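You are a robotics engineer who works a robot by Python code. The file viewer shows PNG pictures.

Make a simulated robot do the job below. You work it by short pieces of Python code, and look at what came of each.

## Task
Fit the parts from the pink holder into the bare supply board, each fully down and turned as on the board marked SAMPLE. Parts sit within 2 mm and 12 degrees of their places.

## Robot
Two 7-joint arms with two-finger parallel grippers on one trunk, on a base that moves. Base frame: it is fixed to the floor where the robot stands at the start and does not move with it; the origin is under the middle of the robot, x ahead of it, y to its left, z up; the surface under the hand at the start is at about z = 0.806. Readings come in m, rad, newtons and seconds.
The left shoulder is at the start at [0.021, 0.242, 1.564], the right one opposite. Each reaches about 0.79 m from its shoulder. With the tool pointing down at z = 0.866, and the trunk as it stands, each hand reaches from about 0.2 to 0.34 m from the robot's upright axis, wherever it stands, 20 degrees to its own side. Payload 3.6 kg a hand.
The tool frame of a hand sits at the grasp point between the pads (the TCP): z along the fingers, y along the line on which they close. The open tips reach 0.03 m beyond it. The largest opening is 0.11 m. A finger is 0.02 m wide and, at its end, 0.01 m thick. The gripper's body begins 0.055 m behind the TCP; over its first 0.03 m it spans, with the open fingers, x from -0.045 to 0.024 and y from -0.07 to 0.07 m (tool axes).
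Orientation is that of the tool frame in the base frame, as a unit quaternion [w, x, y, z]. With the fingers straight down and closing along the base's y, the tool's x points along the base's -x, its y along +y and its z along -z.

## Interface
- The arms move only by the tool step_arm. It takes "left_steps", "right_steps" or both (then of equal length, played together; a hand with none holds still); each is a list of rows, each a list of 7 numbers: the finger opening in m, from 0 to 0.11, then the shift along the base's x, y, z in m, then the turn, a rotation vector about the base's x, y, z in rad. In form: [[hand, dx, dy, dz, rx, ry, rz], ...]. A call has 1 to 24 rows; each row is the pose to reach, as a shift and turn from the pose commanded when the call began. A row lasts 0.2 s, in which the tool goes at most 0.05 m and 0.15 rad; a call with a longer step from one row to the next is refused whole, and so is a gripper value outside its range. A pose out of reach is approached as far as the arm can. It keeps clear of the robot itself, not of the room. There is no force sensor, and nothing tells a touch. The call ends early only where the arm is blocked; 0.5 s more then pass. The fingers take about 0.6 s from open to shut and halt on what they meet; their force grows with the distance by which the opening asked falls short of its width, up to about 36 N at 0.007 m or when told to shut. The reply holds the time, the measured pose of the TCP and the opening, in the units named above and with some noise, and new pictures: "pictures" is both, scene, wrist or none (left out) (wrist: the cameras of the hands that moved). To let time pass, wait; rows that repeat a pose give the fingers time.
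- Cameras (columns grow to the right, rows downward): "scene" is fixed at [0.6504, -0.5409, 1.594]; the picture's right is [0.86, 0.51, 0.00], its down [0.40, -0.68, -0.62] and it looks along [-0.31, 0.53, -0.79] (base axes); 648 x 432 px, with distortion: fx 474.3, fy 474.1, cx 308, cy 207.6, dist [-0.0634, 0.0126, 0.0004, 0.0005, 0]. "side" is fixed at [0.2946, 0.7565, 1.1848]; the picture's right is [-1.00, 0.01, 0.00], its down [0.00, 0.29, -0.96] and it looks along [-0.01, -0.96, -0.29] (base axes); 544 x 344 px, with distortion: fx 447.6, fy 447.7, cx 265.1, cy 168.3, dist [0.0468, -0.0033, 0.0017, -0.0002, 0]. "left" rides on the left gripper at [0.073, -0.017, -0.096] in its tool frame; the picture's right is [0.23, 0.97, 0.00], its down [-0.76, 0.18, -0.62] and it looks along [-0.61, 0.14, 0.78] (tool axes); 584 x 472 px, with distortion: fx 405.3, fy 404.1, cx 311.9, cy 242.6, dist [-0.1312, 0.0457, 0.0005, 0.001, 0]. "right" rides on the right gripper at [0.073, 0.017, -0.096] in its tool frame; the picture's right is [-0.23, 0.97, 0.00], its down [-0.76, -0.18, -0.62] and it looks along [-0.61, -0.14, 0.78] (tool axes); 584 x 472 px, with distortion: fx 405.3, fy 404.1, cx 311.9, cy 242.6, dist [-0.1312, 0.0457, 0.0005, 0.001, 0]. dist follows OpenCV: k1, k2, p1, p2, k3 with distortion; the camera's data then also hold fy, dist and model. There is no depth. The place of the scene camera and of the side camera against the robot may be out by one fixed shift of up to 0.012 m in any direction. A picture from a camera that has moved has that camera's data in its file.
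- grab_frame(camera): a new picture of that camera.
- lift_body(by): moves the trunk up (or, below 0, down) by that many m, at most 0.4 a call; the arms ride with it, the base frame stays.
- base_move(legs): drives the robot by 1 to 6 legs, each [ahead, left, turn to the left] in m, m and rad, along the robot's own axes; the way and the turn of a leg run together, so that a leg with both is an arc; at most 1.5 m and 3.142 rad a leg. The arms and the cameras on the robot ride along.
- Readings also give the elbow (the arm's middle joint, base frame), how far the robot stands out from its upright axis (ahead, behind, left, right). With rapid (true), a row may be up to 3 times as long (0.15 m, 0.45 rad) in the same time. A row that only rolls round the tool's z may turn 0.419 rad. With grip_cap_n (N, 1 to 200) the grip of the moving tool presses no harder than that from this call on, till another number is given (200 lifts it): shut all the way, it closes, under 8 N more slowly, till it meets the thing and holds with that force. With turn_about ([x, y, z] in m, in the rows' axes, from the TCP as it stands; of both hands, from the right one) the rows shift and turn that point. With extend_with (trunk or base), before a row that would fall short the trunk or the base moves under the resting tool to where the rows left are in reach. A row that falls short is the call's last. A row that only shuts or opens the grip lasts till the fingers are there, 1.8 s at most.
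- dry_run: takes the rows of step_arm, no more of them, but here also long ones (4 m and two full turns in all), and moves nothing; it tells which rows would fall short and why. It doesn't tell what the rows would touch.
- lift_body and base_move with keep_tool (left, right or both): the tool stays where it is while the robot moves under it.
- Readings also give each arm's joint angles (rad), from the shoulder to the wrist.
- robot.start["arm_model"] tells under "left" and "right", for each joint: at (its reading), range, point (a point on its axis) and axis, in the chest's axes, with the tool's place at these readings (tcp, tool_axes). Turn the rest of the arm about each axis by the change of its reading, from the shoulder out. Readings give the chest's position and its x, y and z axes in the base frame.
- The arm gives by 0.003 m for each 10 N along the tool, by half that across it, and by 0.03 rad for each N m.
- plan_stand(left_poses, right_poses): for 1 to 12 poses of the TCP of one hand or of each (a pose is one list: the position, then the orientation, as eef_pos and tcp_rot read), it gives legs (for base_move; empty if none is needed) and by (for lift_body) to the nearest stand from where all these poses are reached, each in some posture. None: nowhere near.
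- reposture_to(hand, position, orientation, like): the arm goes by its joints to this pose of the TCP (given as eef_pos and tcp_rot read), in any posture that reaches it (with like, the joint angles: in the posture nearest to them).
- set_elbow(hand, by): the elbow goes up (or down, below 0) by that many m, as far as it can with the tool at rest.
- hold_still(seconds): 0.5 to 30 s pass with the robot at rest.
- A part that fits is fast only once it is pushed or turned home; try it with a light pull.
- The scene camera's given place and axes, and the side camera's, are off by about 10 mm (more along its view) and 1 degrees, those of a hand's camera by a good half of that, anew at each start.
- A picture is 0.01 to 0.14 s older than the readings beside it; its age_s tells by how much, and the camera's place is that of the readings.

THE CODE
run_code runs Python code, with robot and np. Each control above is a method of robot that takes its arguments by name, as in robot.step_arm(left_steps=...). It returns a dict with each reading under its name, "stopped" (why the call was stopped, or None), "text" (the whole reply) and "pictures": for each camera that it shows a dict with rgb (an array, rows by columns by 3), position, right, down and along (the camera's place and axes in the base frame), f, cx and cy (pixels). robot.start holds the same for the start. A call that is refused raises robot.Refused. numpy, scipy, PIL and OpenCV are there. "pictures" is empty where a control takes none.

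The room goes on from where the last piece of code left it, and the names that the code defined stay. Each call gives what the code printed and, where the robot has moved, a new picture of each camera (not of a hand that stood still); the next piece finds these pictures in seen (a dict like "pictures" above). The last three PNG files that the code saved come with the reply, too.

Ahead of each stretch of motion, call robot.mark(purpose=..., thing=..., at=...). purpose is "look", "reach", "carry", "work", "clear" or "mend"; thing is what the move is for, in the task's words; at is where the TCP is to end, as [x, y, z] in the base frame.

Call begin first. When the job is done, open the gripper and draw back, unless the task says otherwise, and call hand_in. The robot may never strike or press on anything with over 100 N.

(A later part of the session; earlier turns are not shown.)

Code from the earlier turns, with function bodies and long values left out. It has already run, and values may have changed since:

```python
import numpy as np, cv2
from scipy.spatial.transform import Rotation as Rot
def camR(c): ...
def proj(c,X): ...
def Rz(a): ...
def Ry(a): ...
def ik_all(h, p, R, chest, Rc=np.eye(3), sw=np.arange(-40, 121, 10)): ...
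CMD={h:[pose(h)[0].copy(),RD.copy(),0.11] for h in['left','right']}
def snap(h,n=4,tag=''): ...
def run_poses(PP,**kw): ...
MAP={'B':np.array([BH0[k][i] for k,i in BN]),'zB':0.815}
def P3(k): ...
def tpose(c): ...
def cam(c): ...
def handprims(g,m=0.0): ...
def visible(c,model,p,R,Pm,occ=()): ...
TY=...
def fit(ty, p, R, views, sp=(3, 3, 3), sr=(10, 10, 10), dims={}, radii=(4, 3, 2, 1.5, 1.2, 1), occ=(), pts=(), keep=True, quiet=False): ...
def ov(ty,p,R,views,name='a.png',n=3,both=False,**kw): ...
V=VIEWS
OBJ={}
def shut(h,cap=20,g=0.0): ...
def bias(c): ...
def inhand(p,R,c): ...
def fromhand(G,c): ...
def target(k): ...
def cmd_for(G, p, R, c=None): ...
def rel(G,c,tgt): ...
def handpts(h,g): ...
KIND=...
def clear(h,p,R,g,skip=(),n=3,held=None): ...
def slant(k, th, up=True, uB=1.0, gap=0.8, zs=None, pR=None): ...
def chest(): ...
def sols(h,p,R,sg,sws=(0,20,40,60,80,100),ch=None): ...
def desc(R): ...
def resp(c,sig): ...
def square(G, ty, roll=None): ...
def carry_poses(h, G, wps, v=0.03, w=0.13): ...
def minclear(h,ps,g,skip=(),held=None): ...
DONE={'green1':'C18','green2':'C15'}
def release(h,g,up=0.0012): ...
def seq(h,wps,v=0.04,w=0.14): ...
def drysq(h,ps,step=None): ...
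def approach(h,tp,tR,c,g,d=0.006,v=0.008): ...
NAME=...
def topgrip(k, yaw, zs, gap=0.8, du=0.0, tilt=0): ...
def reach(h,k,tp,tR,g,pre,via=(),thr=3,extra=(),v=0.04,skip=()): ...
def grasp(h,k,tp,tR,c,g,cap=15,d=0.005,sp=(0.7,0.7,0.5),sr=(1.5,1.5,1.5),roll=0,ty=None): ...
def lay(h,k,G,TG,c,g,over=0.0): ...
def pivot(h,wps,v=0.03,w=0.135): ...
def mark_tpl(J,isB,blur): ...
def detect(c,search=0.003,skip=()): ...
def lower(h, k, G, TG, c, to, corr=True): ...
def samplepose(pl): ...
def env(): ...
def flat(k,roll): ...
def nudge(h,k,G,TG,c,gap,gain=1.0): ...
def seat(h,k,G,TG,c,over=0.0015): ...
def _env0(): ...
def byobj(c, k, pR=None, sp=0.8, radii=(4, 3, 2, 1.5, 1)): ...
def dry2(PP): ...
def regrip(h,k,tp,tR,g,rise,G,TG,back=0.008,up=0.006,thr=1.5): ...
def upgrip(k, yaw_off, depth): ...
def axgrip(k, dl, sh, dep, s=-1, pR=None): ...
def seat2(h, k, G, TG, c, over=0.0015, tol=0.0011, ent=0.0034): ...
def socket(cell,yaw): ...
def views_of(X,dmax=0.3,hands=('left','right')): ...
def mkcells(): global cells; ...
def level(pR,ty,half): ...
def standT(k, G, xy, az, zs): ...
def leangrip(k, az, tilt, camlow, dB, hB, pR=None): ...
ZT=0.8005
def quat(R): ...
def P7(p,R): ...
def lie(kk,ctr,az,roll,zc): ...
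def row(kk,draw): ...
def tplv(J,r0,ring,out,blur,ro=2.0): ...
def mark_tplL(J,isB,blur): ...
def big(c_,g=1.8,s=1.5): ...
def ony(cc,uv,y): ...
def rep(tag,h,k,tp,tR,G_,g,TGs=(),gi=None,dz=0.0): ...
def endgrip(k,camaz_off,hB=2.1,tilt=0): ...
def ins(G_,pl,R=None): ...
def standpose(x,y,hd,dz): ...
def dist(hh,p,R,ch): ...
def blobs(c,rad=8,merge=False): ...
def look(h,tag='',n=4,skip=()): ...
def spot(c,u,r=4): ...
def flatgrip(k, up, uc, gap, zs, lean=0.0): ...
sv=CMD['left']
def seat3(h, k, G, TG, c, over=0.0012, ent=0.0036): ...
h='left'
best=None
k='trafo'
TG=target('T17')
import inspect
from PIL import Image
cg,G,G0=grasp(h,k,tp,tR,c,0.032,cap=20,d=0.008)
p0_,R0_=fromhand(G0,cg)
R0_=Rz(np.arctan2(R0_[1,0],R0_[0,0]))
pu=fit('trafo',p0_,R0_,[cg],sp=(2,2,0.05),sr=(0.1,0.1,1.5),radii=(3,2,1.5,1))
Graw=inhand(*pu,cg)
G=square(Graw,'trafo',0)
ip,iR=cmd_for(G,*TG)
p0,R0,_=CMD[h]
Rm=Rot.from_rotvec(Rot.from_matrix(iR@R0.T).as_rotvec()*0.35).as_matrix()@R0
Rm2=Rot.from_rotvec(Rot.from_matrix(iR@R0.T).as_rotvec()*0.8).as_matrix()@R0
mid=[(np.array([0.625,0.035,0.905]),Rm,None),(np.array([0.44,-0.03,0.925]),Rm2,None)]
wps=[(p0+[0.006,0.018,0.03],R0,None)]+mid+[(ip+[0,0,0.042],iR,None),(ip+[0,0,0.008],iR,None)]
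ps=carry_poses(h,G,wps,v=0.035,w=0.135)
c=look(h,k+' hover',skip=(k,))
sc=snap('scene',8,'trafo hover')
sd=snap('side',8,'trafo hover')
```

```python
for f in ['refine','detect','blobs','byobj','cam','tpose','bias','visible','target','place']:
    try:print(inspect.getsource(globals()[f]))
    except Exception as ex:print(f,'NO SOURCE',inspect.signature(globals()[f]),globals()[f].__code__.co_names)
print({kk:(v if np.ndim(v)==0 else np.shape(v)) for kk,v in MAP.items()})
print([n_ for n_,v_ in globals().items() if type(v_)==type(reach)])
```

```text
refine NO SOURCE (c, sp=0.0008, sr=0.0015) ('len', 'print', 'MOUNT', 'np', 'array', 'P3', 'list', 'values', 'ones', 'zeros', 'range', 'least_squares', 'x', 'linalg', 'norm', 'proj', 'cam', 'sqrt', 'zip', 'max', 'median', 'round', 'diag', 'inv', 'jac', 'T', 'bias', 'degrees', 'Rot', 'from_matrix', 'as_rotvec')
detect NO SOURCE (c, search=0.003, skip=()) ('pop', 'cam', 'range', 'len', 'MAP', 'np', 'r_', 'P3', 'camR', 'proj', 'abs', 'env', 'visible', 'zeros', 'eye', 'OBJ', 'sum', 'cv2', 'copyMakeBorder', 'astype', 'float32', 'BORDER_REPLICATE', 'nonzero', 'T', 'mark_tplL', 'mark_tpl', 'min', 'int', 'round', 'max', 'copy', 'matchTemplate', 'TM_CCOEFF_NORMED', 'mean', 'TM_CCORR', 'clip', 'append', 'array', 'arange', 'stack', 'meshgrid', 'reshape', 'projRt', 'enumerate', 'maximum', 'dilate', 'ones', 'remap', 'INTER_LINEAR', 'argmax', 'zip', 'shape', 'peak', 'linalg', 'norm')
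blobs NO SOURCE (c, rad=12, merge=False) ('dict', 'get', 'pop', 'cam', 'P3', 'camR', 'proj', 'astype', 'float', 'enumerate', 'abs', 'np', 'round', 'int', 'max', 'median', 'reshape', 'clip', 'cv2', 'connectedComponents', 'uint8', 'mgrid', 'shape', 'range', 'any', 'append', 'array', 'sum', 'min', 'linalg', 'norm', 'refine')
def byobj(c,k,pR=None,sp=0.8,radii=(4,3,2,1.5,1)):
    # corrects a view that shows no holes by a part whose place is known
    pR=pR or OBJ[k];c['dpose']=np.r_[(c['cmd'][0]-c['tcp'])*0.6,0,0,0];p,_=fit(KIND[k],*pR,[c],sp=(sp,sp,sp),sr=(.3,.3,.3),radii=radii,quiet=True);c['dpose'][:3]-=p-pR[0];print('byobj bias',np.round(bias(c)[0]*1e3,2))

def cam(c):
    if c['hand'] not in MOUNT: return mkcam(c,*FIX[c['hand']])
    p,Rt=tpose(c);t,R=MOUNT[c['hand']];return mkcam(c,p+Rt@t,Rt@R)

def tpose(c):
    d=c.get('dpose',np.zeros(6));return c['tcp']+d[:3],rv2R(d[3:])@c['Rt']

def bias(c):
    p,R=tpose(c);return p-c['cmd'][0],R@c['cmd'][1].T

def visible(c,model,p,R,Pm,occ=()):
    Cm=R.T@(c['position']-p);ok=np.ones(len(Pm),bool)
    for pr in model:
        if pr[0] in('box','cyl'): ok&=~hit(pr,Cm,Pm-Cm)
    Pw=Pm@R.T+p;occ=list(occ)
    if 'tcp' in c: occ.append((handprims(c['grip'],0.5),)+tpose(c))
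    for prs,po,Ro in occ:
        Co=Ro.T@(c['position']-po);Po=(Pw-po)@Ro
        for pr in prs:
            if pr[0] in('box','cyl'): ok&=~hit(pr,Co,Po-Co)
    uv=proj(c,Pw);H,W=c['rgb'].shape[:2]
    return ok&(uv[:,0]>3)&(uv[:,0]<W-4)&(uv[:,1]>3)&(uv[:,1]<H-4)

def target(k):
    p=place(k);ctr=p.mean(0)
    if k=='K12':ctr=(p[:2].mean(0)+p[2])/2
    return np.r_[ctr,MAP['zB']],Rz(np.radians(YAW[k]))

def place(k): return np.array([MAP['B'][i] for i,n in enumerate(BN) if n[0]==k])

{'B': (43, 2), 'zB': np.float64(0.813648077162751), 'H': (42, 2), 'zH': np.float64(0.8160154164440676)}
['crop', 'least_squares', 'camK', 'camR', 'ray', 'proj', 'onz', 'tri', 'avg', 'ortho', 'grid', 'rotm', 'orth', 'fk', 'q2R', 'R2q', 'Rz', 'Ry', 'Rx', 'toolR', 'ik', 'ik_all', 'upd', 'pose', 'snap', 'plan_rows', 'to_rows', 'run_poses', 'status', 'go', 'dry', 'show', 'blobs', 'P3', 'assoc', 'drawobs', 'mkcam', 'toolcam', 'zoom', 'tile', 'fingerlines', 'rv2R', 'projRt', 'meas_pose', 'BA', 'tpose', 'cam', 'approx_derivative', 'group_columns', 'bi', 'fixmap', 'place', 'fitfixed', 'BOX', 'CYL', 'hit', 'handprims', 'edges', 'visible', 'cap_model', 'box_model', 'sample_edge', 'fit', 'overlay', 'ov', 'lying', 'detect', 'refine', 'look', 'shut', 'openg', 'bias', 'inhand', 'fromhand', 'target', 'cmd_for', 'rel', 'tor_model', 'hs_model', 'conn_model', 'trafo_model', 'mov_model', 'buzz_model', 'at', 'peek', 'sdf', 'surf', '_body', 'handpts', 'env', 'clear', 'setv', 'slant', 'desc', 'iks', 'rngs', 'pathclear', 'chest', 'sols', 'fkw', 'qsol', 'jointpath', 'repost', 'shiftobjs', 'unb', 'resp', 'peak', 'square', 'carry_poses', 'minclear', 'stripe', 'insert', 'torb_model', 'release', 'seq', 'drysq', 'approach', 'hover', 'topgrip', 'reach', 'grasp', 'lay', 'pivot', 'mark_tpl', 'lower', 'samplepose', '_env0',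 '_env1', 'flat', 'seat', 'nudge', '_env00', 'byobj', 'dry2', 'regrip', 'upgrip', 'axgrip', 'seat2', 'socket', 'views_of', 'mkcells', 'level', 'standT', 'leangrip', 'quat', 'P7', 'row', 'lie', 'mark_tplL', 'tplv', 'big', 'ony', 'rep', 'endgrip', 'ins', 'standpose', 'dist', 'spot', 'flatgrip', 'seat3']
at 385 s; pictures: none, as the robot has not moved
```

```python
zB=MAP['zB'];res=0.0001;OX0,OX1,OY0,OY1=0.258,0.425,-0.290,-0.085
gx=np.arange(OX0,OX1,res);gy=np.arange(OY0,OY1,res);print(len(gx),len(gy))
good=[c_ for c_ in V if c_['hand'] in('left','right') and sum(1 for o in c_.get('obs',{}) if o[0]=='B')>=7 and 'dpose' in c_]
print(len(good),[c_['i'] for c_ in good])
def darkness(rgb):
    g=rgb.astype(np.float32)@np.array([0.4,0.45,0.15],np.float32);bg=cv2.morphologyEx(cv2.GaussianBlur(g,(0,0),0.8),cv2.MORPH_CLOSE,cv2.getStructuringElement(cv2.MORPH_ELLIPSE,(7,7)));return np.clip(1-g/np.maximum(bg,10),-0.1,1),bg
def boardmask(rgb):
    f=cv2.GaussianBlur(rgb.astype(np.float32),(0,0),1.5);r,g,b=f[...,0],f[...,1],f[...,2]
    m=(r>1.08*g)&(r<1.55*g)&(g>1.15*b)&(g<2.3*b)&(r>70);return cv2.erode(m.astype(np.uint8),np.ones((3,3),np.uint8))>0
cg_=np.stack(np.meshgrid(gx[::10],gy[::10]),-1);Xc=np.c_[cg_.reshape(-1,2),np.full(cg_[...,0].size,zB)]
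S=[];Wt=[]
for c_ in good:
    cc=cam(c_);q=(Xc-cc['position'])@camR(cc);ok=(q[:,2]>0.03)&(np.abs(q[:,0]/q[:,2])<0.95)&(np.abs(q[:,1]/q[:,2])<0.8)
    uv=proj(cc,Xc);uv[~ok]=-500;dd=np.linalg.norm(Xc-cc['position'],axis=1);cs=(cc['position'][2]-zB)/dd
    up=lambda a:cv2.warpAffine(a.reshape(cg_.shape[:2]).astype(np.float32),np.array([[0.1,0,0],[0,0.1,0]]),(len(gx),len(gy)),flags=cv2.INTER_LINEAR|cv2.WARP_INVERSE_MAP,borderMode=cv2.BORDER_REPLICATE)
    U,Vv=up(uv[:,0]),up(uv[:,1]);D,_=darkness(cc['rgb']);M=boardmask(cc['rgb']).astype(np.float32)
    S.append(cv2.remap(D,U,Vv,cv2.INTER_CUBIC).astype(np.float16));Wt.append((cv2.remap(M,U,Vv,cv2.INTER_LINEAR,borderValue=0)*up(ok*(cs*(0.17/dd)**2)**2)).astype(np.float16))
num=np.zeros((len(gy),len(gx)),np.float32);den=num.copy()
for s_,w_ in zip(S,Wt):num+=s_.astype(np.float32)*w_;den+=w_
ORT=num/np.maximum(den,1e-6);del S,Wt
im=(255*(1-np.clip(ORT*1.8,0,1))).astype(np.uint8)
im=cv2.cvtColor(cv2.resize(im[::-1],None,fx=0.7,fy=0.7,interpolation=cv2.INTER_AREA),cv2.COLOR_GRAY2RGB)
for x in np.arange(0.26,0.425,0.01):cv2.putText(im,'%d'%round(x*1e3),(int((x-OX0)/res*0.7)-12,12),0,0.4,(255,0,0),1);cv2.line(im,(int((x-OX0)/res*0.7),14),(int((x-OX0)/res*0.7),22),(255,0,0))
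for y in np.arange(-0.28,-0.085,0.01):v_=int((gy[-1]-y)/res*0.7);cv2.putText(im,'%d'%round(y*1e3),(2,v_+4),0,0.4,(255,0,0),1);cv2.line(im,(40,v_),(48,v_),(255,0,0))
Image.fromarray(im).save('/tmp/ort.png')
```

```text
1670 2050
91 [3, 4, 5, 7, 8, 9, 10, 11, 12, 13, 14, 15, 16, 19, 20, 21, 22, 23, 24, 25, 26, 27, 28, 29, 32, 33, 34, 35, 36, 37, 38, 39, 40, 43, 44, 47, 48, 49, 50, 51, 52, 53, 54, 55, 56, 57, 58, 59, 60, 61, 62, 66, 67, 68, 69, 71, 73, 74, 75, 76, 77, 80, 81, 82, 85, 86, 87, 88, 91, 92, 94, 95, 103, 109, 121, 122, 123, 131, 132, 133, 167, 168, 169, 172, 191, 192, 193, 194, 195, 196, 197]
at 385 s; pictures: ort.png
```

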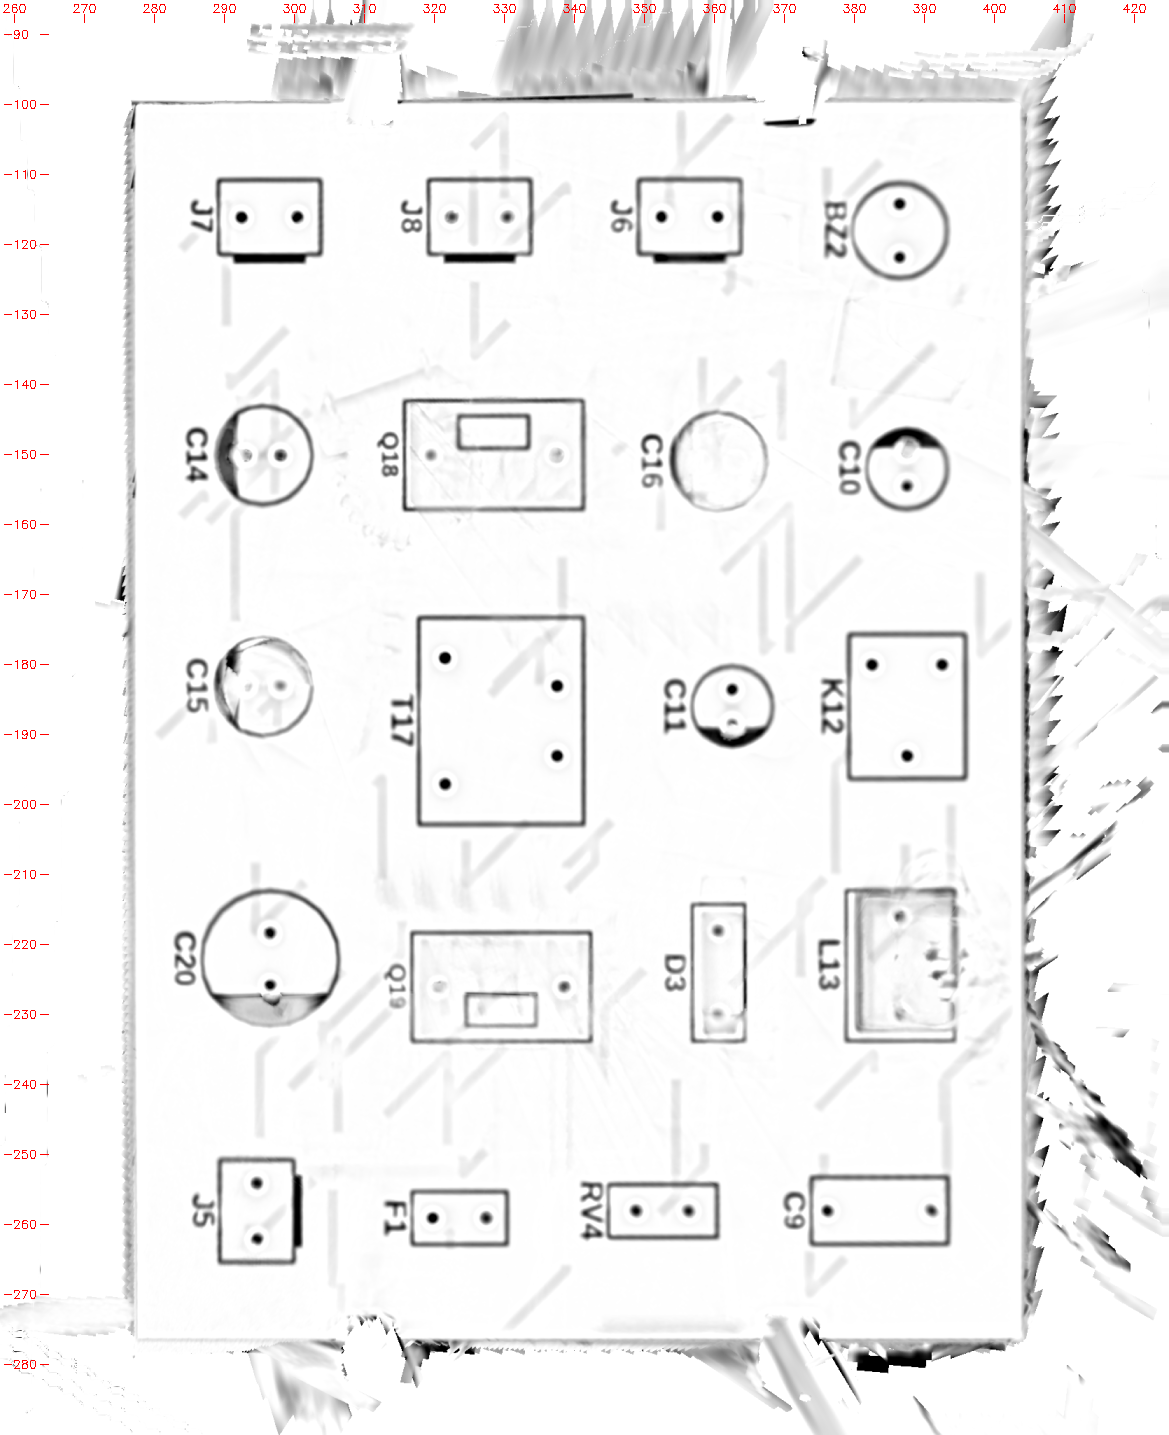

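```python
LAB={'J7':(286.8,-116,3.2),'J8':(316.8,-116,3.2),'J6':(346.7,-116,3.2),'BZ2':(377.3,-118,4.8),'C14':(286,-150,4.6),'Q18':(313.6,-150,4),'C16':(351,-151,4.6),'C10':(379.3,-152,4.6),'C15':(286.1,-183,4.6),'T17':(315.4,-188,4.4),'C11':(354.4,-186,4.6),'K12':(376.9,-186,4.6),'C20':(284.3,-222,4.6),'Q19':(314.6,-226,4),'D3':(354.4,-224,3.5),'L13':(376.3,-223,4.4),'J5':(287,-258,3.2),'F1':(314.4,-259,3.2),'RV4':(342.5,-258,4.8),'C9':(371.4,-258,3.4)}
ORTb=cv2.GaussianBlur(ORT,(0,0),1.0)
def occluders(c,skip=(),held=None):
    occ=[v for kk,v in env().items() if kk in OBJ and kk not in skip]
    if held:T=TY[KIND[held[0]]];occ.append((T['f'](T['d']),)+tuple(fromhand(held[1],c)))
    return occ
def labels(c,skip=(),held=None,rad=6,thr=0.6):
    cc=cam(c);D,_=darkness(cc['rgb']);occ=occluders(c,skip,held);out={}
    for nm,(x,y,hl) in LAB.items():
        g=np.stack(np.meshgrid(np.arange(-2.3,1.81,0.2)+x,np.arange(-hl,hl+0.01,0.2)+y),-1).reshape(-1,2)*1e-3;X=np.c_[g,np.full(len(g),MAP['zB']+0.00002)]
        q=(X.mean(0)-cc['position'])@camR(cc)
        if q[2]<0.03 or abs(q[0]/q[2])>0.9 or abs(q[1]/q[2])>0.75:continue
        ok=visible(cc,[],np.zeros(3),np.eye(3),X+[0,0,0.0001],occ)
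        if ok.mean()<0.7:continue
        X=X[ok];uv=proj(cc,X).astype(np.float32)
        t=cv2.remap(ORTb,((X[:,0]-OX0)/res).astype(np.float32)[None],((X[:,1]-OY0)/res).astype(np.float32)[None],cv2.INTER_LINEAR)[0];t=t-t.mean();t/=np.linalg.norm(t)
        def ncc(sh):
            s=cv2.remap(D,(uv[None,:,0]+sh[:,:1]).astype(np.float32),(uv[None,:,1]+sh[:,1:]).astype(np.float32),cv2.INTER_CUBIC);s=s-s.mean(1,keepdims=True);return s@t/np.maximum(np.linalg.norm(s,axis=1),1e-6)
        b=np.zeros(2)
        for r_,st_ in((rad,0.5),(0.6,0.1)):
            sh=np.stack(np.meshgrid(*[np.arange(-r_,r_+1e-6,st_)]*2),-1).reshape(-1,2)+b;n=ncc(sh);b=sh[n.argmax()]
        if n.max()>thr:X0=X.mean(0);out[nm]=(X0,proj(cc,X0)[0]+b,float(n.max()))
    return out
def refine2(c,skip=(),held=None,sp=0.0008,sr=0.002,quiet=False):
    for it in range(2):
        L=labels(c,skip,held,rad=6 if it==0 else 2);X=[v[0] for v in L.values()];U=[v[1] for v in L.values()]
        for o,uv in c.get('obs',{}).items():X.append(P3(o) if P3.__code__.co_argcount==1 else P3(*o));U.append(np.array(uv)[:2])
        if len(X)<2:print('too few marks');return L
        X=np.array(X);U=np.array(U);x=c.get('dpose',np.zeros(6)).copy();sig=np.r_[[sp]*3,[sr]*3]
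        def f(x):c['dpose']=x;return (proj(cam(c),X)-U).ravel()/0.25
        for j in range(8):
            r=f(x);J=np.array([(f(x+1e-6*e)-r)/1e-6 for e in np.eye(6)]).T;n=np.repeat(np.linalg.norm(r.reshape(-1,2),axis=1),2);w=1/(1+(n/2.5)**2) if j>1 else 1/np.sqrt(1+(n/2.5)**2)
            Hs=J.T@(J*w[:,None])+np.diag(1/sig**2);x=x-np.linalg.solve(Hs,J.T@(w*r)+x/sig**2)
        r=f(x).reshape(-1,2)*0.25
    c['lab']=L
    if not quiet:print('v%d'%c['i'],{nm:(round(v[2],2),round(float(np.linalg.norm(e)),2)) for (nm,v),e in zip(L.items(),r)},'holes',np.round(np.linalg.norm(r[len(L):],axis=1),2),'\n   dp',np.round(x[:3]*1e3,2),np.round(np.degrees(x[3:]),2),'sd',np.round(np.sqrt(np.diag(np.linalg.inv(Hs)))[:3]*1e3,2),'true-cmd',np.round(bias(c)[0]*1e3,2))
    return L
L=refine2(c,skip=(k,),held=(k,G));e=rel(G,c,TG)
```

```text
Traceback (most recent call last):
  File "code219", line 38, in <module>
    L=refine2(c,skip=(k,),held=(k,G));e=rel(G,c,TG)
  File "code219", line 27, in refine2
    for o,uv in c.get('obs',{}).items():X.append(P3(o) if P3.__code__.co_argcount==1 else P3(*o));U.append(np.array(uv)[:2])
                                                 ~~^^^
  File "code12", line 32, in P3
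    def P3(k): return np.c_[MAP[k],np.full(len(MAP[k]),MAP['z'+k])]
                            ~~~^^^
KeyError: ('B', 8)
at 385 s; pictures: none, as the robot has not moved
```

```python
src=inspect.getsource(refine2).replace("P3(o) if P3.__code__.co_argcount==1 else P3(*o)","P3(o[0])[o[1]]");exec(src)
L=refine2(c,skip=(k,),held=(k,G));e=rel(G,c,TG)
# check of the in-hand pose from the scene camera, against placed neighbours
offs=[]
for kk in ['hs1','relay','orange','bridge','blue2','wconn2']:
    p_,_=fit(KIND[kk],*OBJ[kk],[sc],sp=(2,2,0.01),sr=(.01,.01,.01),radii=(4,3,2),quiet=True);offs.append(p_-OBJ[kk][0]);print(kk,np.round(offs[-1]*1e3,2))
pR=fromhand(G,c);p_,_=fit('trafo',*pR,[sc],sp=(2,2,0.01),sr=(.01,.01,.01),radii=(4,3,2),quiet=True,occ=[(handprims(0.02,0.5),)+tpose(c)]);print('trafo',np.round((p_-pR[0])*1e3,2))
```

```text
v212 {'BZ2': (0.84, 0.01), 'C14': (0.93, 0.13), 'Q18': (0.94, 0.03), 'C16': (0.93, 0.08), 'C10': (0.95, 0.02), 'C15': (0.94, 0.1), 'T17': (0.94, 0.13), 'C11': (0.96, 0.09), 'K12': (0.94, 0.08), 'C20': (0.88, 0.01), 'J5': (0.84, 0.1)} holes [0.05 0.21] 
   dp [ 0.09  0.14 -0.6 ] [0.1  0.07 0.09] sd [0.07 0.07 0.08] true-cmd [-1.94  0.32 -0.25]
  part-target mm [-1.81  0.21  7.79] deg [-0.2 -0.2 -0. ]
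hs1 [ 0.18 -1.39 -0.  ]
relay [ 0.24 -0.23 -0.  ]
orange [-0.72 -0.28  0.  ]
bridge [-0.08 -0.36 -0.  ]
blue2 [ 0.53 -0.36 -0.  ]
wconn2 [ 0.1  -0.97 -0.  ]
trafo [ 0.22 -0.94 -0.  ]
at 385 s; pictures: none, as the robot has not moved
```

```python
look0=look;HELD=None
def look(h,tag='',n=4,skip=()):
    c=look0(h,tag,n,skip);p=c['tcp']
    if p[1]<0.0 and p[0]<0.5: refine2(c,skip=skip,held=HELD,quiet=True);print('   labels',len(c.get('lab',{})),'true-cmd',np.round(bias(c)[0]*1e3,2))
    return c
HELD=(k,G)
robot.mark(purpose='carry',thing=NAME[k],at=[float(x) for x in ip])
c,ok=seat3(h,k,G,TG,c,over=0.0012);print(ok)
ov('trafo',*TG,[c],size=700,gain=1.8,mm=28,extra=())
```

```text
part-target mm [-1.81  0.21  7.79] deg [-0.2 -0.2 -0. ]
left t 386.0 pos [ 0.3291 -0.1763  0.8552] err mm [-1.9 -0.3 -1. ] rot err deg [-0.26 -0.11 -0.14] grip 0.02 q [0.164, 0.194, -0.969, 2.047, 0.853, -1.874, 0.422] chest [0.119, -0.0717, 1.2683]
v215: no marks
   labels 10 true-cmd [-1.03 -0.07 -0.91]
  part-target mm [ 0.49 -0.37  2.14] deg [-0.2 -0.1 -0.1]
left t 386.8 pos [ 0.33   -0.1763  0.854 ] err mm [-0.5 -0.7  1.2] rot err deg [-0.26 -0.27 -0.11] grip 0.02 q [0.164, 0.195, -0.97, 2.044, 0.848, -1.868, 0.419] chest [0.1187, -0.0715, 1.2684]
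v216: no marks
   labels 9 true-cmd [-0.74 -0.03  1.12]
  part-target mm [0.37 0.02 0.83] deg [-0.2 -0.2 -0. ]
True
at 387 s; pictures: scene, left, side, a.png
```

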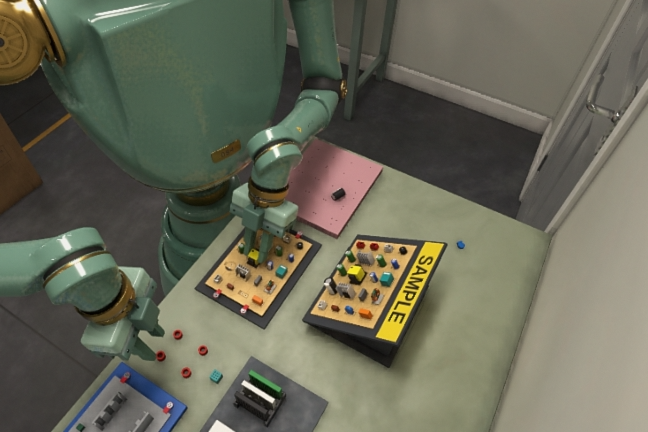

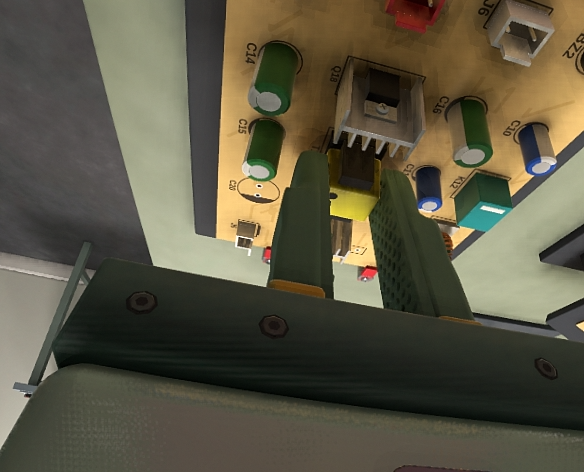

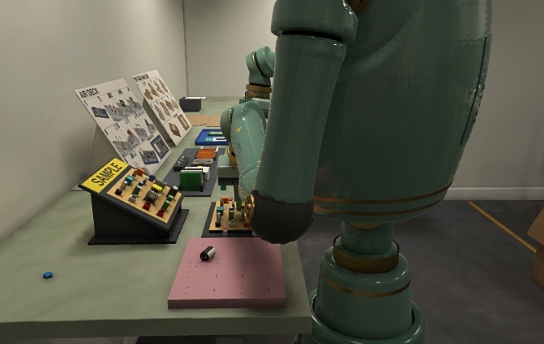

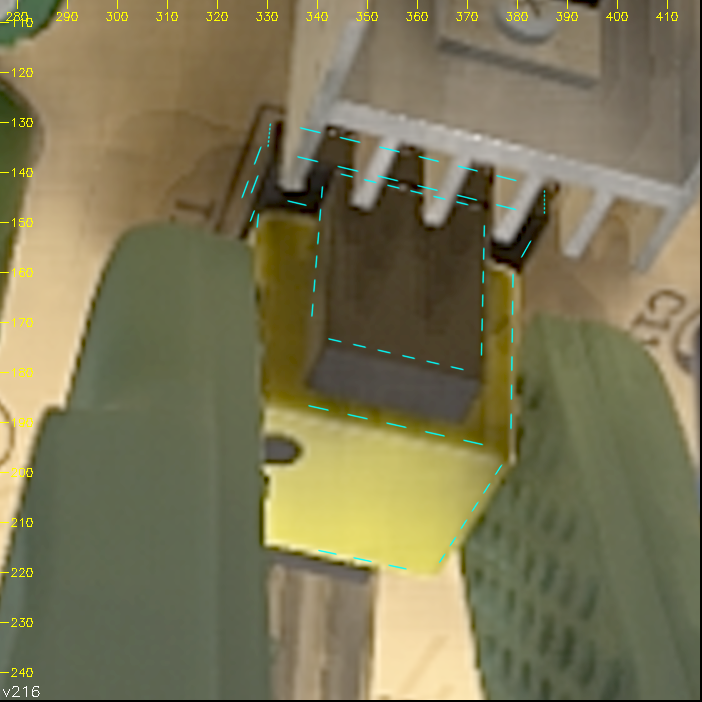

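```python
OBJ['trafo']=TG;DONE.append('trafo') if isinstance(DONE,list) else DONE.add('trafo')
print(DONE)
TM=target('RV');print(TM[0])
zH=MAP['zH']
def movlie(cx,cy,az,zs):
    u=np.array([np.cos(np.radians(az)),np.sin(np.radians(az)),0]);R=np.c_[np.cross([0,0,1.],u),[0,0,1.],u];return np.array([cx,cy,zs+0.0023])-u*0.0085,R
def best(h,p,R,ch,sg=-1):
    o=[x for x in ik_all(h,p,R,*ch) if x[1]==sg]
    if not o:return None
    return (min(x[0] for x in o),max(x[0] for x in o),round(max(x[3] for x in o),2))
sv=OBJ['mov']
for (cx,cy,az) in [(0.40,0.148,60),(0.40,0.148,90),(0.40,0.148,120),(0.35,0.148,90),(0.42,0.148,75),(0.425,0.148,45),(0.425,0.10,30),(0.425,0.10,60)]:
    pR=movlie(cx,cy,az,zH);OBJ['mov']=pR
    for th in (70,76):
        tp_,tR_,Gm=slant('mov',th,True,1.5,0.8,zH)
        print((cx,cy,az,th),best('left',tp_,tR_,chest()),clear('left',tp_,tR_,0.02,('mov',),2))
OBJ['mov']=sv
for th in (64,70,76):
  tp_,tR_,Gm=slant('mov',th,True,1.5,0.8,ZT)
  for fl in (0,180):
    ip_,iR_=cmd_for(Gm,TM[0],TM[1]@Rz(np.radians(fl)));print(th,desc(iR_),'L',best('left',ip_,iR_,chest()),'R',best('right',ip_,iR_,chest()),'R0',best('right',ip_,iR_,standpose(0,0,0,-0.085)),clear('left',ip_,iR_,0.0175,('mov',),3))
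```

```text
Traceback (most recent call last):
  File "code223", line 1, in <module>
    OBJ['trafo']=TG;DONE.append('trafo') if isinstance(DONE,list) else DONE.add('trafo')
                                                                       ^^^^^^^^
AttributeError: 'dict' object has no attribute 'add'
at 387 s; pictures: none, as the robot has not moved
```

```python
print(DONE);DONE['trafo']='T17'
TM=target('RV');print(TM[0])
zH=MAP['zH']
def movlie(cx,cy,az,zs):
    u=np.array([np.cos(np.radians(az)),np.sin(np.radians(az)),0]);R=np.c_[np.cross([0,0,1.],u),[0,0,1.],u];return np.array([cx,cy,zs+0.0023])-u*0.0085,R
def best(h,p,R,ch,sg=-1):
    o=[x for x in ik_all(h,p,R,*ch) if x[1]==sg]
    if not o:return None
    return (int(min(x[0] for x in o)),int(max(x[0] for x in o)),round(float(max(x[3] for x in o)),2))
sv=OBJ['mov']
for (cx,cy,az) in [(0.40,0.148,60),(0.40,0.148,90),(0.40,0.148,120),(0.35,0.148,90),(0.42,0.148,75),(0.425,0.148,45),(0.425,0.10,30),(0.425,0.10,60)]:
    pR=movlie(cx,cy,az,zH);OBJ['mov']=pR
    for th in (70,76):
        tp_,tR_,Gm=slant('mov',th,True,1.5,0.8,zH)
        print((cx,cy,az,th),best('left',tp_,tR_,chest()),clear('left',tp_,tR_,0.02,('mov',),2))
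OBJ['mov']=sv
for th in (64,70,76):
  tp_,tR_,Gm=slant('mov',th,True,1.5,0.8,ZT)
  for fl in (0,180):
    ip_,iR_=cmd_for(Gm,TM[0],TM[1]@Rz(np.radians(fl)));print(th,desc(iR_),'L',best('left',ip_,iR_,chest()),'R',best('right',ip_,iR_,chest()),'R0',best('right',ip_,iR_,standpose(0,0,0,-0.085)),clear('left',ip_,iR_,0.0175,('mov',),3))
```

```text
{'green1': 'C18', 'green2': 'C15', 'toroid': 'L13', 'bridge': 'D3', 'hs1': 'Q19', 'rconn1': 'J8', 'blue2': 'C11', 'orange': 'C9', 'hs2': 'Q16', 'blue1': 'C10', 'brown': 'F1', 'wconn2': 'J5', 'green3': 'C14', 'rconn2': 'J7', 'wconn1': 'J6', 'buzz': 'BZ', 'relay': 'K12'}
[ 0.3526 -0.258   0.8136]
(0.4, 0.148, 60, 70) (40, 100, 0.27) [(0.8, 'f:holder'), (16.3, 'f:table')]
(0.4, 0.148, 60, 76) (40, 80, 0.14) [(0.8, 'f:holder'), (16.3, 'f:table')]
(0.4, 0.148, 90, 70) (20, 100, 0.5) [(0.8, 'f:holder'), (16.3, 'f:table')]
(0.4, 0.148, 90, 76) (20, 90, 0.38) [(0.8, 'f:holder'), (16.3, 'f:table')]
(0.4, 0.148, 120, 70) (0, 100, 0.44) [(0.8, 'f:holder'), (16.3, 'f:table')]
(0.4, 0.148, 120, 76) (0, 90, 0.47) [(0.8, 'f:holder'), (16.3, 'f:table')]
(0.35, 0.148, 90, 70) (30, 110, 0.49) [(0.8, 'f:holder'), (16.3, 'f:table')]
(0.35, 0.148, 90, 76) (30, 100, 0.37) [(0.8, 'f:holder'), (16.3, 'f:table')]
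(0.42, 0.148, 75, 70) (30, 100, 0.37) [(0.8, 'f:holder'), (16.3, 'f:table')]
(0.42, 0.148, 75, 76) (30, 80, 0.25) [(0.8, 'f:holder'), (16.3, 'f:table')]
(0.425, 0.148, 45, 70) (50, 90, 0.13) [(0.8, 'f:holder'), (16.3, 'f:table')]
(0.425, 0.148, 45, 76) None [(0.8, 'f:holder'), (12.4, 'b:table')]
(0.425, 0.1, 30, 70) (50, 90, 0.11) [(0.8, 'f:holder'), (12.4, 'b:table')]
(0.425, 0.1, 30, 76) None [(0.8, 'f:holder'), (2.9, 'b:table')]
(0.425, 0.1, 60, 70) (30, 90, 0.35) [(0.8, 'f:holder'), (12.4, 'b:table')]
(0.425, 0.1, 60, 76) (30, 80, 0.23) [(0.8, 'f:holder'), (2.9, 'b:table')]
64 lean az 90 tilt 26 cam az 90 L (-20, 120, 0.65) R (-20, 120, 0.53) R0 (-20, 120, 0.32) [(-0.5, 'f:hs1'), (1.5, 'f:board'), (3.1, 'f:bridge')]
64 lean az -90 tilt 26 cam az -90 L None R (-20, 120, 0.6) R0 (-10, 120, 0.73) [(-1.1, 'f:clamps'), (1.5, 'f:board'), (3.4, 'f:orange')]
70 lean az 90 tilt 20 cam az 90 L (-20, 120, 0.59) R (-20, 120, 0.42) R0 (-20, 120, 0.3) [(-0.1, 'f:hs1'), (1.5, 'f:board'), (3.4, 'f:orange')]
70 lean az -90 tilt 20 cam az -90 L (50, 80, 0.02) R (-20, 120, 0.56) R0 (-30, 120, 0.68) [(-1.1, 'f:clamps'), (1.5, 'f:board'), (3.4, 'f:orange')]
76 lean az 90 tilt 14 cam az 90 L (-20, 120, 0.52) R (-20, 120, 0.31) R0 (-20, 120, 0.31) [(1.5, 'f:board'), (1.7, 'f:hs1'), (3.4, 'f:orange')]
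76 lean az -90 tilt 14 cam az -90 L (20, 100, 0.11) R (-20, 120, 0.54) R0 (-30, 120, 0.64) [(-1.1, 'f:clamps'), (1.5, 'f:board'), (3.4, 'f:orange')]
at 387 s; pictures: none, as the robot has not moved
```

```python
k='mov';h='left';sv=OBJ['mov']
tp,tR,G1=flatgrip('mov',True,8,0.8,ZT);print('pick',desc(tR),clear(h,tp,tR,0.024,('mov',),3));sols(h,tp,tR,-1,(40,60,80))
for azl in (85,95):
    pL=movlie(0.40,0.146,azl,zH);lp,lR=cmd_for(G1,*pL);print('lay',desc(lR));sols(h,lp,lR,-1,(20,40,60,80))
    OBJ['mov']=pL;tp2,tR2,G2=slant('mov',82,True,2.0,0.8,zH);print('regrip',desc(tR2),clear(h,tp2,tR2,0.022,('mov',),3));sols(h,tp2,tR2,-1,(20,40,60,80));OBJ['mov']=sv
for fl in (0,180):
    ip_,iR_=cmd_for(G2,TM[0],TM[1]@Rz(np.radians(fl)));print(fl,desc(iR_),clear(h,ip_,iR_,0.0175,('mov',),4));sols(h,ip_,iR_,-1,(20,40,60,80))
```

```text
pick lean az 0 tilt 0 cam az 135 [(0.8, 'f:table'), (39.6, 'b:stand'), (55.5, 'b:standbase')]
   sw 40 [ 0.59  0.47 -0.47  1.32  1.26 -1.98  0.5 ] m 0.87 elbow [0.41 0.22 1.03]
   sw 60 [ 0.74  0.63 -0.83  1.32  1.43 -1.77  0.56] m 1.03 elbow [0.44 0.25 1.07]
   sw 80 [ 0.97  0.73 -1.26  1.32  1.57 -1.53  0.57] m 1.14 elbow [0.47 0.26 1.11]
lay lean az -111 tilt 0 cam az -95
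   sw 20 [-0.39  0.2   0.12  2.33  1.13 -2.36  2.77] m 0.19 elbow [0.14 0.25 0.98]
   sw 40 [-0.4   0.51 -0.04  2.33  1.19 -2.17  2.97] m 0.03 elbow [0.18 0.33 1.01]
regrip lean az 85 tilt 82 cam az -95 [(0.8, 'f:holder'), (16.3, 'f:table'), (43.4, 'b:table')]
   sw 40 [-0.31  0.29  0.54  1.37  2.64 -2.33  2.01] m 0.22 elbow [0.17 0.28 0.99]
   sw 60 [-0.4   0.49  0.3   1.37  2.68 -1.99  1.72] m 0.18 elbow [0.18 0.33 1.01]
   sw 80 [-0.44  0.7   0.04  1.37  2.83 -1.73  1.47] m 0.04 elbow [0.2  0.37 1.05]
lay lean az -101 tilt 0 cam az -85
   sw 20 [-0.39  0.2   0.12  2.33  1.13 -2.36  2.94] m 0.06 elbow [0.14 0.25 0.98]
   sw 60 [-0.35  0.82 -0.24  2.33  1.2  -1.93 -2.99] m 0.02 elbow [0.23 0.38 1.06]
   sw 80 [-0.14  1.1  -0.58  2.33  1.17 -1.67 -2.84] m 0.16 elbow [0.3  0.41 1.11]
regrip lean az 95 tilt 82 cam az -85 [(0.8, 'f:holder'), (16.3, 'f:table'), (43.4, 'b:table')]
   sw 20 [-0.23  0.04  0.87  1.45  2.63 -2.62  2.27] m 0.23 elbow [0.16 0.21 0.97]
   sw 40 [-0.38  0.2   0.61  1.45  2.55 -2.17  1.92] m 0.31 elbow [0.14 0.26 0.99]
   sw 60 [-0.49  0.4   0.38  1.45  2.63 -1.84  1.66] m 0.24 elbow [0.14 0.32 1.01]
   sw 80 [-0.55  0.61  0.14  1.45  2.79 -1.58  1.41] m 0.07 elbow [0.16 0.36 1.05]
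0 lean az 90 tilt 8 cam az 90 [(2.0, 'f:board'), (3.4, 'f:orange'), (3.8, 'f:hs1'), (4.4, 'f:brown')]
   sw 20 [ 0.41 -0.09 -1.03  1.63  1.   -2.14  0.61] m 0.32 elbow [0.31 0.06 0.98]
   sw 40 [ 0.63  0.01 -1.28  1.63  1.18 -1.98  0.77] m 0.41 elbow [0.37 0.07 1.01]
   sw 60 [ 0.87  0.05 -1.53  1.63  1.29 -1.77  0.87] m 0.45 elbow [0.42 0.06 1.05]
   sw 80 [ 1.12  0.03 -1.8   1.63  1.38 -1.51  0.94] m 0.43 elbow [0.46 0.04 1.1 ]
180 lean az -90 tilt 8 cam az -90 [(-0.6, 'f:clamps'), (2.0, 'f:board'), (3.4, 'f:orange'), (4.4, 'f:brown')]
   sw 20 [ 0.54 -0.31 -1.05  1.25  1.14 -2.4  -2.36] m 0.09 elbow [ 0.31 -0.01  1.01]
   sw 40 [ 0.73 -0.23 -1.28  1.25  1.38 -2.26 -2.25] m 0.17 elbow [ 0.36 -0.01  1.03]
   sw 60 [ 0.93 -0.2  -1.53  1.25  1.55 -2.04 -2.22] m 0.20 elbow [ 0.4  -0.01  1.07]
   sw 80 [ 1.13 -0.22 -1.78  1.25  1.7  -1.78 -2.23] m 0.18 elbow [ 0.43 -0.03  1.11]
at 387 s; pictures: none, as the robot has not moved
```

```python
def q7s(h,p,R,sws=(20,40,60)):
    return [(int(x[0]),round(float(x[2][6]),2),round(float(x[3]),2)) for x in ik_all(h,p,R,*chest(),sw=np.array(sws)) if x[1]==-1]
for ln in (0,12,20,28):
    tp,tR,G1=flatgrip('mov',True,6,0.8,ZT,lean=ln);F,B=handpts(h,0.024);print('lean',ln,desc(tR),clear(h,tp,tR,0.024,('mov',),2),'wall %.3f'%(B@tR.T+tp)[:,0].max(),q7s(h,tp,tR))
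    for cx,azl in ((0.42,80),(0.42,90),(0.36,85)):
        pL=movlie(cx,0.146,azl,zH);lp,lR=cmd_for(G1,*pL);print('    lay',cx,azl,q7s(h,lp,lR))
for cx,azl in ((0.42,80),(0.42,90),(0.36,85)):
  for th in (78,82):
    pL=movlie(cx,0.146,azl,zH);OBJ['mov']=pL;tp2,tR2,G2=slant('mov',th,True,2.0,0.8,zH);print('regrip',cx,azl,th,clear(h,tp2,tR2,0.022,('mov',),3),q7s(h,tp2,tR2));OBJ['mov']=sv
```

```text
lean 0 lean az 0 tilt 0 cam az 135 [(0.8, 'f:table'), (41.0, 'b:stand')] wall 0.722 [(20, 0.38, 0.68), (40, 0.5, 0.87), (60, 0.56, 1.04)]
    lay 0.42 80 [(20, 2.71, 0.24), (40, 2.89, 0.11)]
    lay 0.42 90 [(20, 2.89, 0.11)]
    lay 0.36 85 [(20, 2.72, 0.1), (40, 2.96, 0.04)]
lean 12 lean az -45 tilt 12 cam az 135 [(0.8, 'f:table'), (22.9, 'b:stand')] wall 0.743 [(20, 0.49, 0.55), (40, 0.59, 0.68), (60, 0.62, 0.87)]
    lay 0.42 80 [(20, 2.55, 0.27), (40, 2.64, 0.27), (60, 2.72, 0.27)]
    lay 0.42 90 [(20, 2.66, 0.25), (40, 2.77, 0.23), (60, 2.87, 0.13)]
    lay 0.36 85 [(20, 2.47, 0.13), (40, 2.62, 0.13), (60, 2.76, 0.13)]
lean 20 lean az -45 tilt 20 cam az 135 [(0.8, 'f:table'), (18.5, 'b:stand')] wall 0.766 [(20, 0.51, 0.5), (40, 0.59, 0.6), (60, 0.61, 0.76)]
    lay 0.42 80 [(20, 2.48, 0.33), (40, 2.5, 0.33), (60, 2.53, 0.33)]
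    lay 0.42 90 [(20, 2.55, 0.3), (40, 2.6, 0.3), (60, 2.66, 0.3)]
    lay 0.36 85 [(20, 2.38, 0.18), (40, 2.45, 0.18), (60, 2.53, 0.18)]
lean 28 lean az -45 tilt 28 cam az 135 [(0.8, 'f:table'), (18.5, 'b:stand')] wall 0.788 [(20, 0.41, 0.44), (40, 0.47, 0.44), (60, 0.49, 0.44)]
    lay 0.42 80 [(20, 2.43, 0.4), (40, 2.38, 0.4), (60, 2.35, 0.4)]
    lay 0.42 90 [(20, 2.46, 0.36), (40, 2.45, 0.36), (60, 2.46, 0.36)]
    lay 0.36 85 [(20, 2.33, 0.25), (40, 2.32, 0.25), (60, 2.33, 0.25)]
regrip 0.42 80 78 [(0.8, 'f:holder'), (16.3, 'f:table'), (40.7, 'b:table')] [(40, 2.03, 0.26), (60, 1.75, 0.21)]
regrip 0.42 80 82 [(0.8, 'f:holder'), (16.3, 'f:table'), (36.9, 'b:table')] [(40, 2.03, 0.18), (60, 1.75, 0.13)]
regrip 0.42 90 78 [(0.8, 'f:holder'), (16.3, 'f:table'), (51.9, 'b:table')] [(20, 2.28, 0.27), (40, 1.95, 0.35), (60, 1.7, 0.27)]
regrip 0.42 90 82 [(0.8, 'f:holder'), (16.3, 'f:table'), (48.9, 'b:table')] [(20, 2.29, 0.21), (40, 1.94, 0.27), (60, 1.68, 0.19)]
regrip 0.36 85 78 [(0.8, 'f:holder'), (16.3, 'f:table'), (46.9, 'b:table')] [(40, 2.06, 0.28), (60, 1.76, 0.29)]
regrip 0.36 85 82 [(0.8, 'f:holder'), (16.3, 'f:table'), (43.4, 'b:table')] [(40, 2.07, 0.2), (60, 1.75, 0.21)]
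at 387 s; pictures: none, as the robot has not moved
```

```python
HELD=None
tp,tR,G1=flatgrip('mov',True,1.6,0.8,ZT,lean=20);z=tR[:,2]
p0,R0,_=CMD[h];sv=CMD[h];CMD[h]=[p0+[0,0,0.001],R0,0.0255]
Rm=Rot.from_rotvec(Rot.from_matrix(tR@R0.T).as_rotvec()*0.45).as_matrix()@R0
via=[(p0+[0,0.002,0.045],R0,0.0255),(np.array([0.45,-0.02,0.915]),Rm,0.024),(np.array([0.63,0.062,0.885]),tR,0.024)];pre=tp-0.018*z
ps=seq(h,via+[(pre,tR,0.024)],0.04);print(len(ps),minclear(h,ps,None,('trafo',)),minclear(h,ps[1:],None));ok=drysq(h,ps+[(tp,tR,0.024)]);CMD[h]=sv
print([clear(h,p,R,g,(),1)[0] for p,R,g in ps])
if ok:
    robot.mark(purpose='clear',thing=NAME['trafo'],at=[float(x) for x in via[0][0]]);release(h,0.0255,up=0.001)
    c=reach(h,k,tp,tR,0.024,pre,via=via,thr=1.5)
    if c is not None:
        pf=fit('mov',*OBJ[k],[c],sp=(2,2,0.3),sr=(0.5,5,0.5));ov('mov',*pf,[c],size=600,both=True,mm=14)
```

```text
16 [(13.3, 'f:green2', '1/16'), (15.2, 'f:mov', '16/16'), (17.3, 'b:stand', '15/16'), (17.5, 'f:blue2', '1/16')] [(15.2, 'f:mov', '15/15'), (17.3, 'b:stand', '14/15'), (17.7, 'f:table', '15/15'), (31.0, 'f:trafo', '1/15')]
dry: every row is in reach
[(9.3, 'f:trafo'), (31.0, 'f:trafo'), (32.4, 'f:hs2'), (58.2, 'f:clamps'), (58.7, 'f:stand'), (44.0, 'f:stand'), (47.7, 'f:stand'), (45.9, 'f:stand'), (44.8, 'f:stand'), (52.3, 'f:stand'), (41.3, 'b:stand'), (37.4, 'b:stand'), (33.7, 'b:stand'), (20.8, 'b:stand'), (17.3, 'b:stand'), (15.2, 'f:mov')]
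left t 387.8 pos [ 0.3299 -0.1757  0.8541] err mm [-0.6 -0.1  0.3] rot err deg [-0.26 -0.27 -0.11] grip 0.0249 q [0.162, 0.197, -0.972, 2.044, 0.845, -1.864, 0.419] chest [0.119, -0.0717, 1.2683]
16 lean az -45 tilt 20 cam az 135 [(15.2, 'f:mov', '15/15'), (17.3, 'b:stand', '14/15'), (17.7, 'f:table', '15/15'), (31.0, 'f:trafo', '1/15')]
dry: every row is in reach
left t 391.5 pos [0.6636 0.0509 0.8493] err mm [-0.2  0.7 -0.6] rot err deg [ 0.12  0.06 -0.14] grip 0.0249 q [0.916, 0.389, -0.813, 0.932, 1.58, -2.271, 0.695] chest [0.1192, -0.0716, 1.2682]
v217: no marks
mov p [0.6517 0.0641 0.803 ] up [ 0.677 -0.736 -0.002] x [0.736 0.677 0.   ] yaw 42.6 n 136 medres 0.34 {}
   moved [ 0.42  0.84  0.05  0.05 -2.   -0.01] sd [0.1  0.07 0.29 0.49 0.74 0.49]
at 391 s; pictures: scene, left, side, a.png
```

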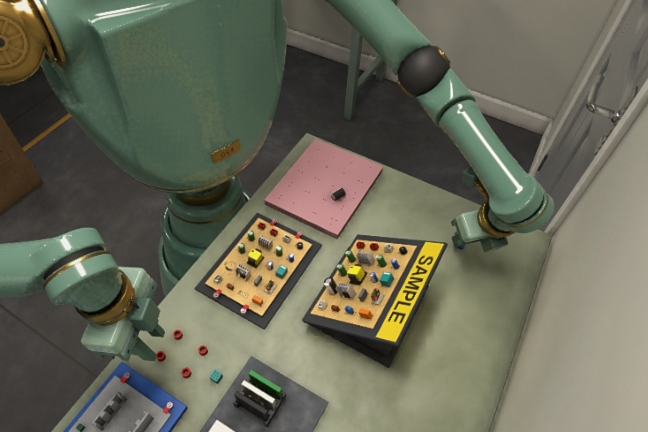

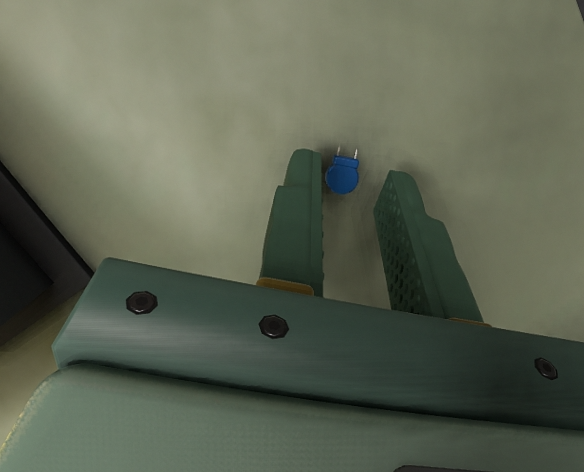

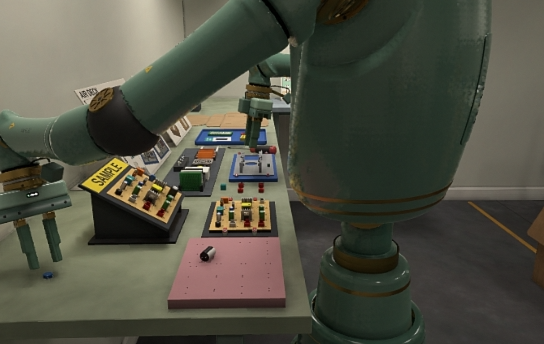

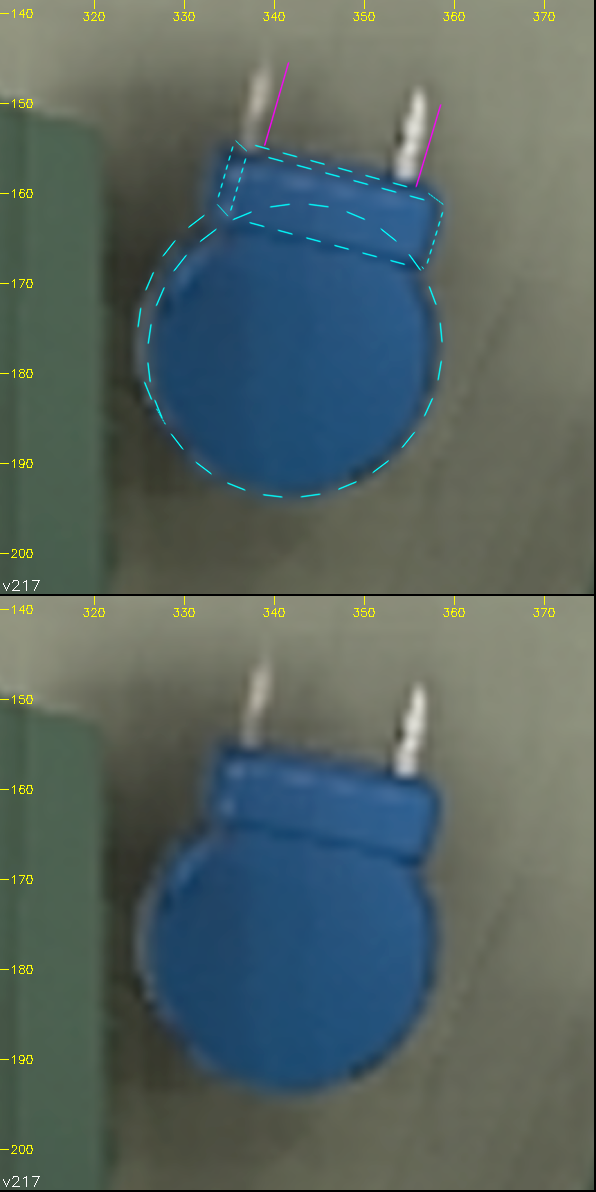

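```python
def leadpts(ty,pR,c,uvs):
    # uvs: list of (pixel, depth along the lead in mm); assigns each to the nearest lead
    out=[];cc=cam(c)
    for uv,dz in uvs:
        Ls=[np.array([a,b,-dz]) for a,b in TY[ty]['leads']];j=np.argmin([np.linalg.norm(proj(cc,pR[0]+pR[1]@X*1e-3)[0]-uv) for X in Ls]);out.append((c,Ls[j],uv))
    return out
pts=leadpts('mov',pf,c,[((337.2,155.3),0),((339,146),4.3),((354.5,158.5),0),((356.3,148.7),4.3)])
pf=fit('mov',*pf,[c],sp=(2,2,0.3),sr=(0.3,8,0.3),pts=pts,dims={'W':1.0,'B':0.5,'D':0.4,'H':0.4},radii=(2.5,2,1.5,1.2,1))
ov('mov',*pf,[c],size=600,mm=14)
```

```text
mov p [0.6514 0.064  0.803 ] up [ 0.693 -0.721 -0.003] x [0.721 0.693 0.   ] yaw 43.9 n 144 medres 0.15 {'W': 10.1, 'B': 3.12, 'D': 13.88, 'H': 15.69}
   moved [-0.21  0.09  0.01  0.01  1.26 -0.01] sd [0.1  0.08 0.3  0.3  0.75 0.3  0.17 0.16 0.15 0.14]
at 391 s; pictures: a.png
```

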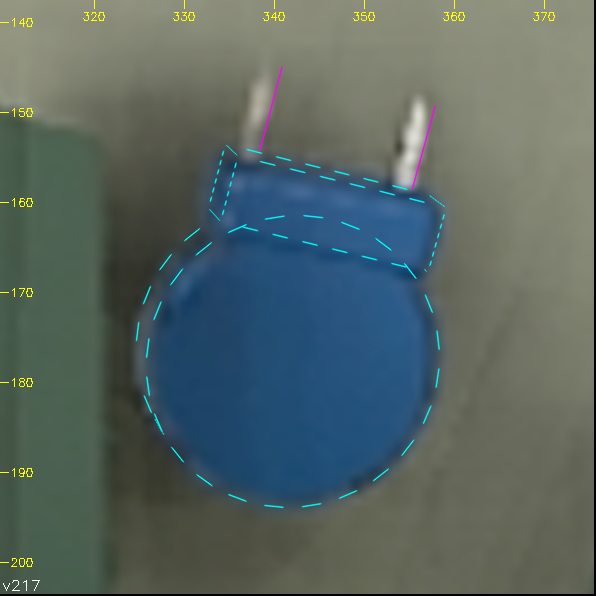

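```python
def spin(pR,deg):
    ctr=pR[0]+pR[1][:,2]*0.0086;R=pR[1]@Ry(np.radians(deg));return ctr-R[:,2]*0.0086,R
errs={d_:np.sqrt(np.mean([np.sum((proj(cam(c),spin(pf,d_)[0]+spin(pf,d_)[1]@X*1e-3)[0]-uv)**2) for _,X,uv in pts])) for d_ in np.arange(-8,8.1,0.5)};d_=min(errs,key=errs.get);print(d_,errs[d_])
pf=fit('mov',*spin(pf,d_),[c],sp=(1,1,0.3),sr=(0.3,0.7,0.3),pts=pts,dims={'W':1.0,'B':0.5,'D':0.4,'H':0.4},radii=(1.5,1.2,1))
ov('mov',*pf,[c],size=600,mm=14)
```

```text
3.0 0.5411885050847318
mov p [0.6511 0.0638 0.803 ] up [ 0.728 -0.686 -0.003] x [0.686 0.728 0.   ] yaw 46.7 n 144 medres 0.15 {'W': 9.65, 'B': 3.06, 'D': 13.89, 'H': 15.71}
   moved [ 0.06  0.01 -0.    0.01 -0.18 -0.  ] sd [0.1  0.07 0.3  0.3  0.5  0.3  0.18 0.16 0.14 0.13]
at 391 s; pictures: a.png
```

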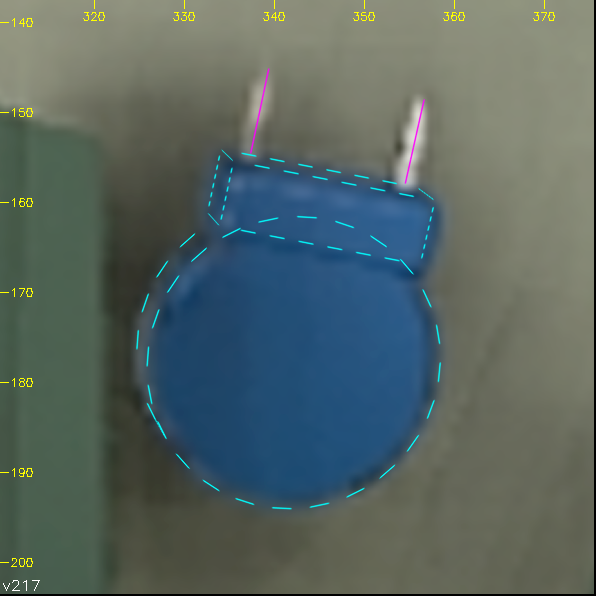

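```python
TY['mov']['d']['W']=10.6;OBJ[k]=pf
tp,tR,G1=flatgrip('mov',True,1.6,0.5,ZT,lean=20)
robot.mark(purpose='reach',thing=NAME[k],at=[float(x) for x in tp])
approach(h,tp,tR,c,0.024,d=0.005);shut(h,12);cg=look(h,k+' grip')
G0=inhand(*OBJ[k],cg);print('G0',np.round(G0[0]*1e3,2));G0=square(G0,'mov')
ov('mov',*fromhand(G0,cg),[cg],size=600,mm=14,both=True)
```

```text
left t 392.5 pos [0.6605 0.0558 0.8342] err mm [0.6 0.9 1. ] rot err deg [-0.27  0.03 -0.12] grip 0.0249 q [0.892, 0.391, -0.808, 0.908, 1.536, -2.199, 0.665] chest [0.1192, -0.0716, 1.2681]
left t 394.4 pos [0.6591 0.0549 0.8334] err mm [-0.8 -0.   0.2] rot err deg [-0.06 -0.05 -0.16] grip 0.0127 q [0.892, 0.391, -0.81, 0.911, 1.534, -2.199, 0.672] chest [0.1191, -0.0717, 1.2682]
v218: no marks
G0 [ 0.88  1.02 32.59]
at 394 s; pictures: scene, left, side, a.png
```

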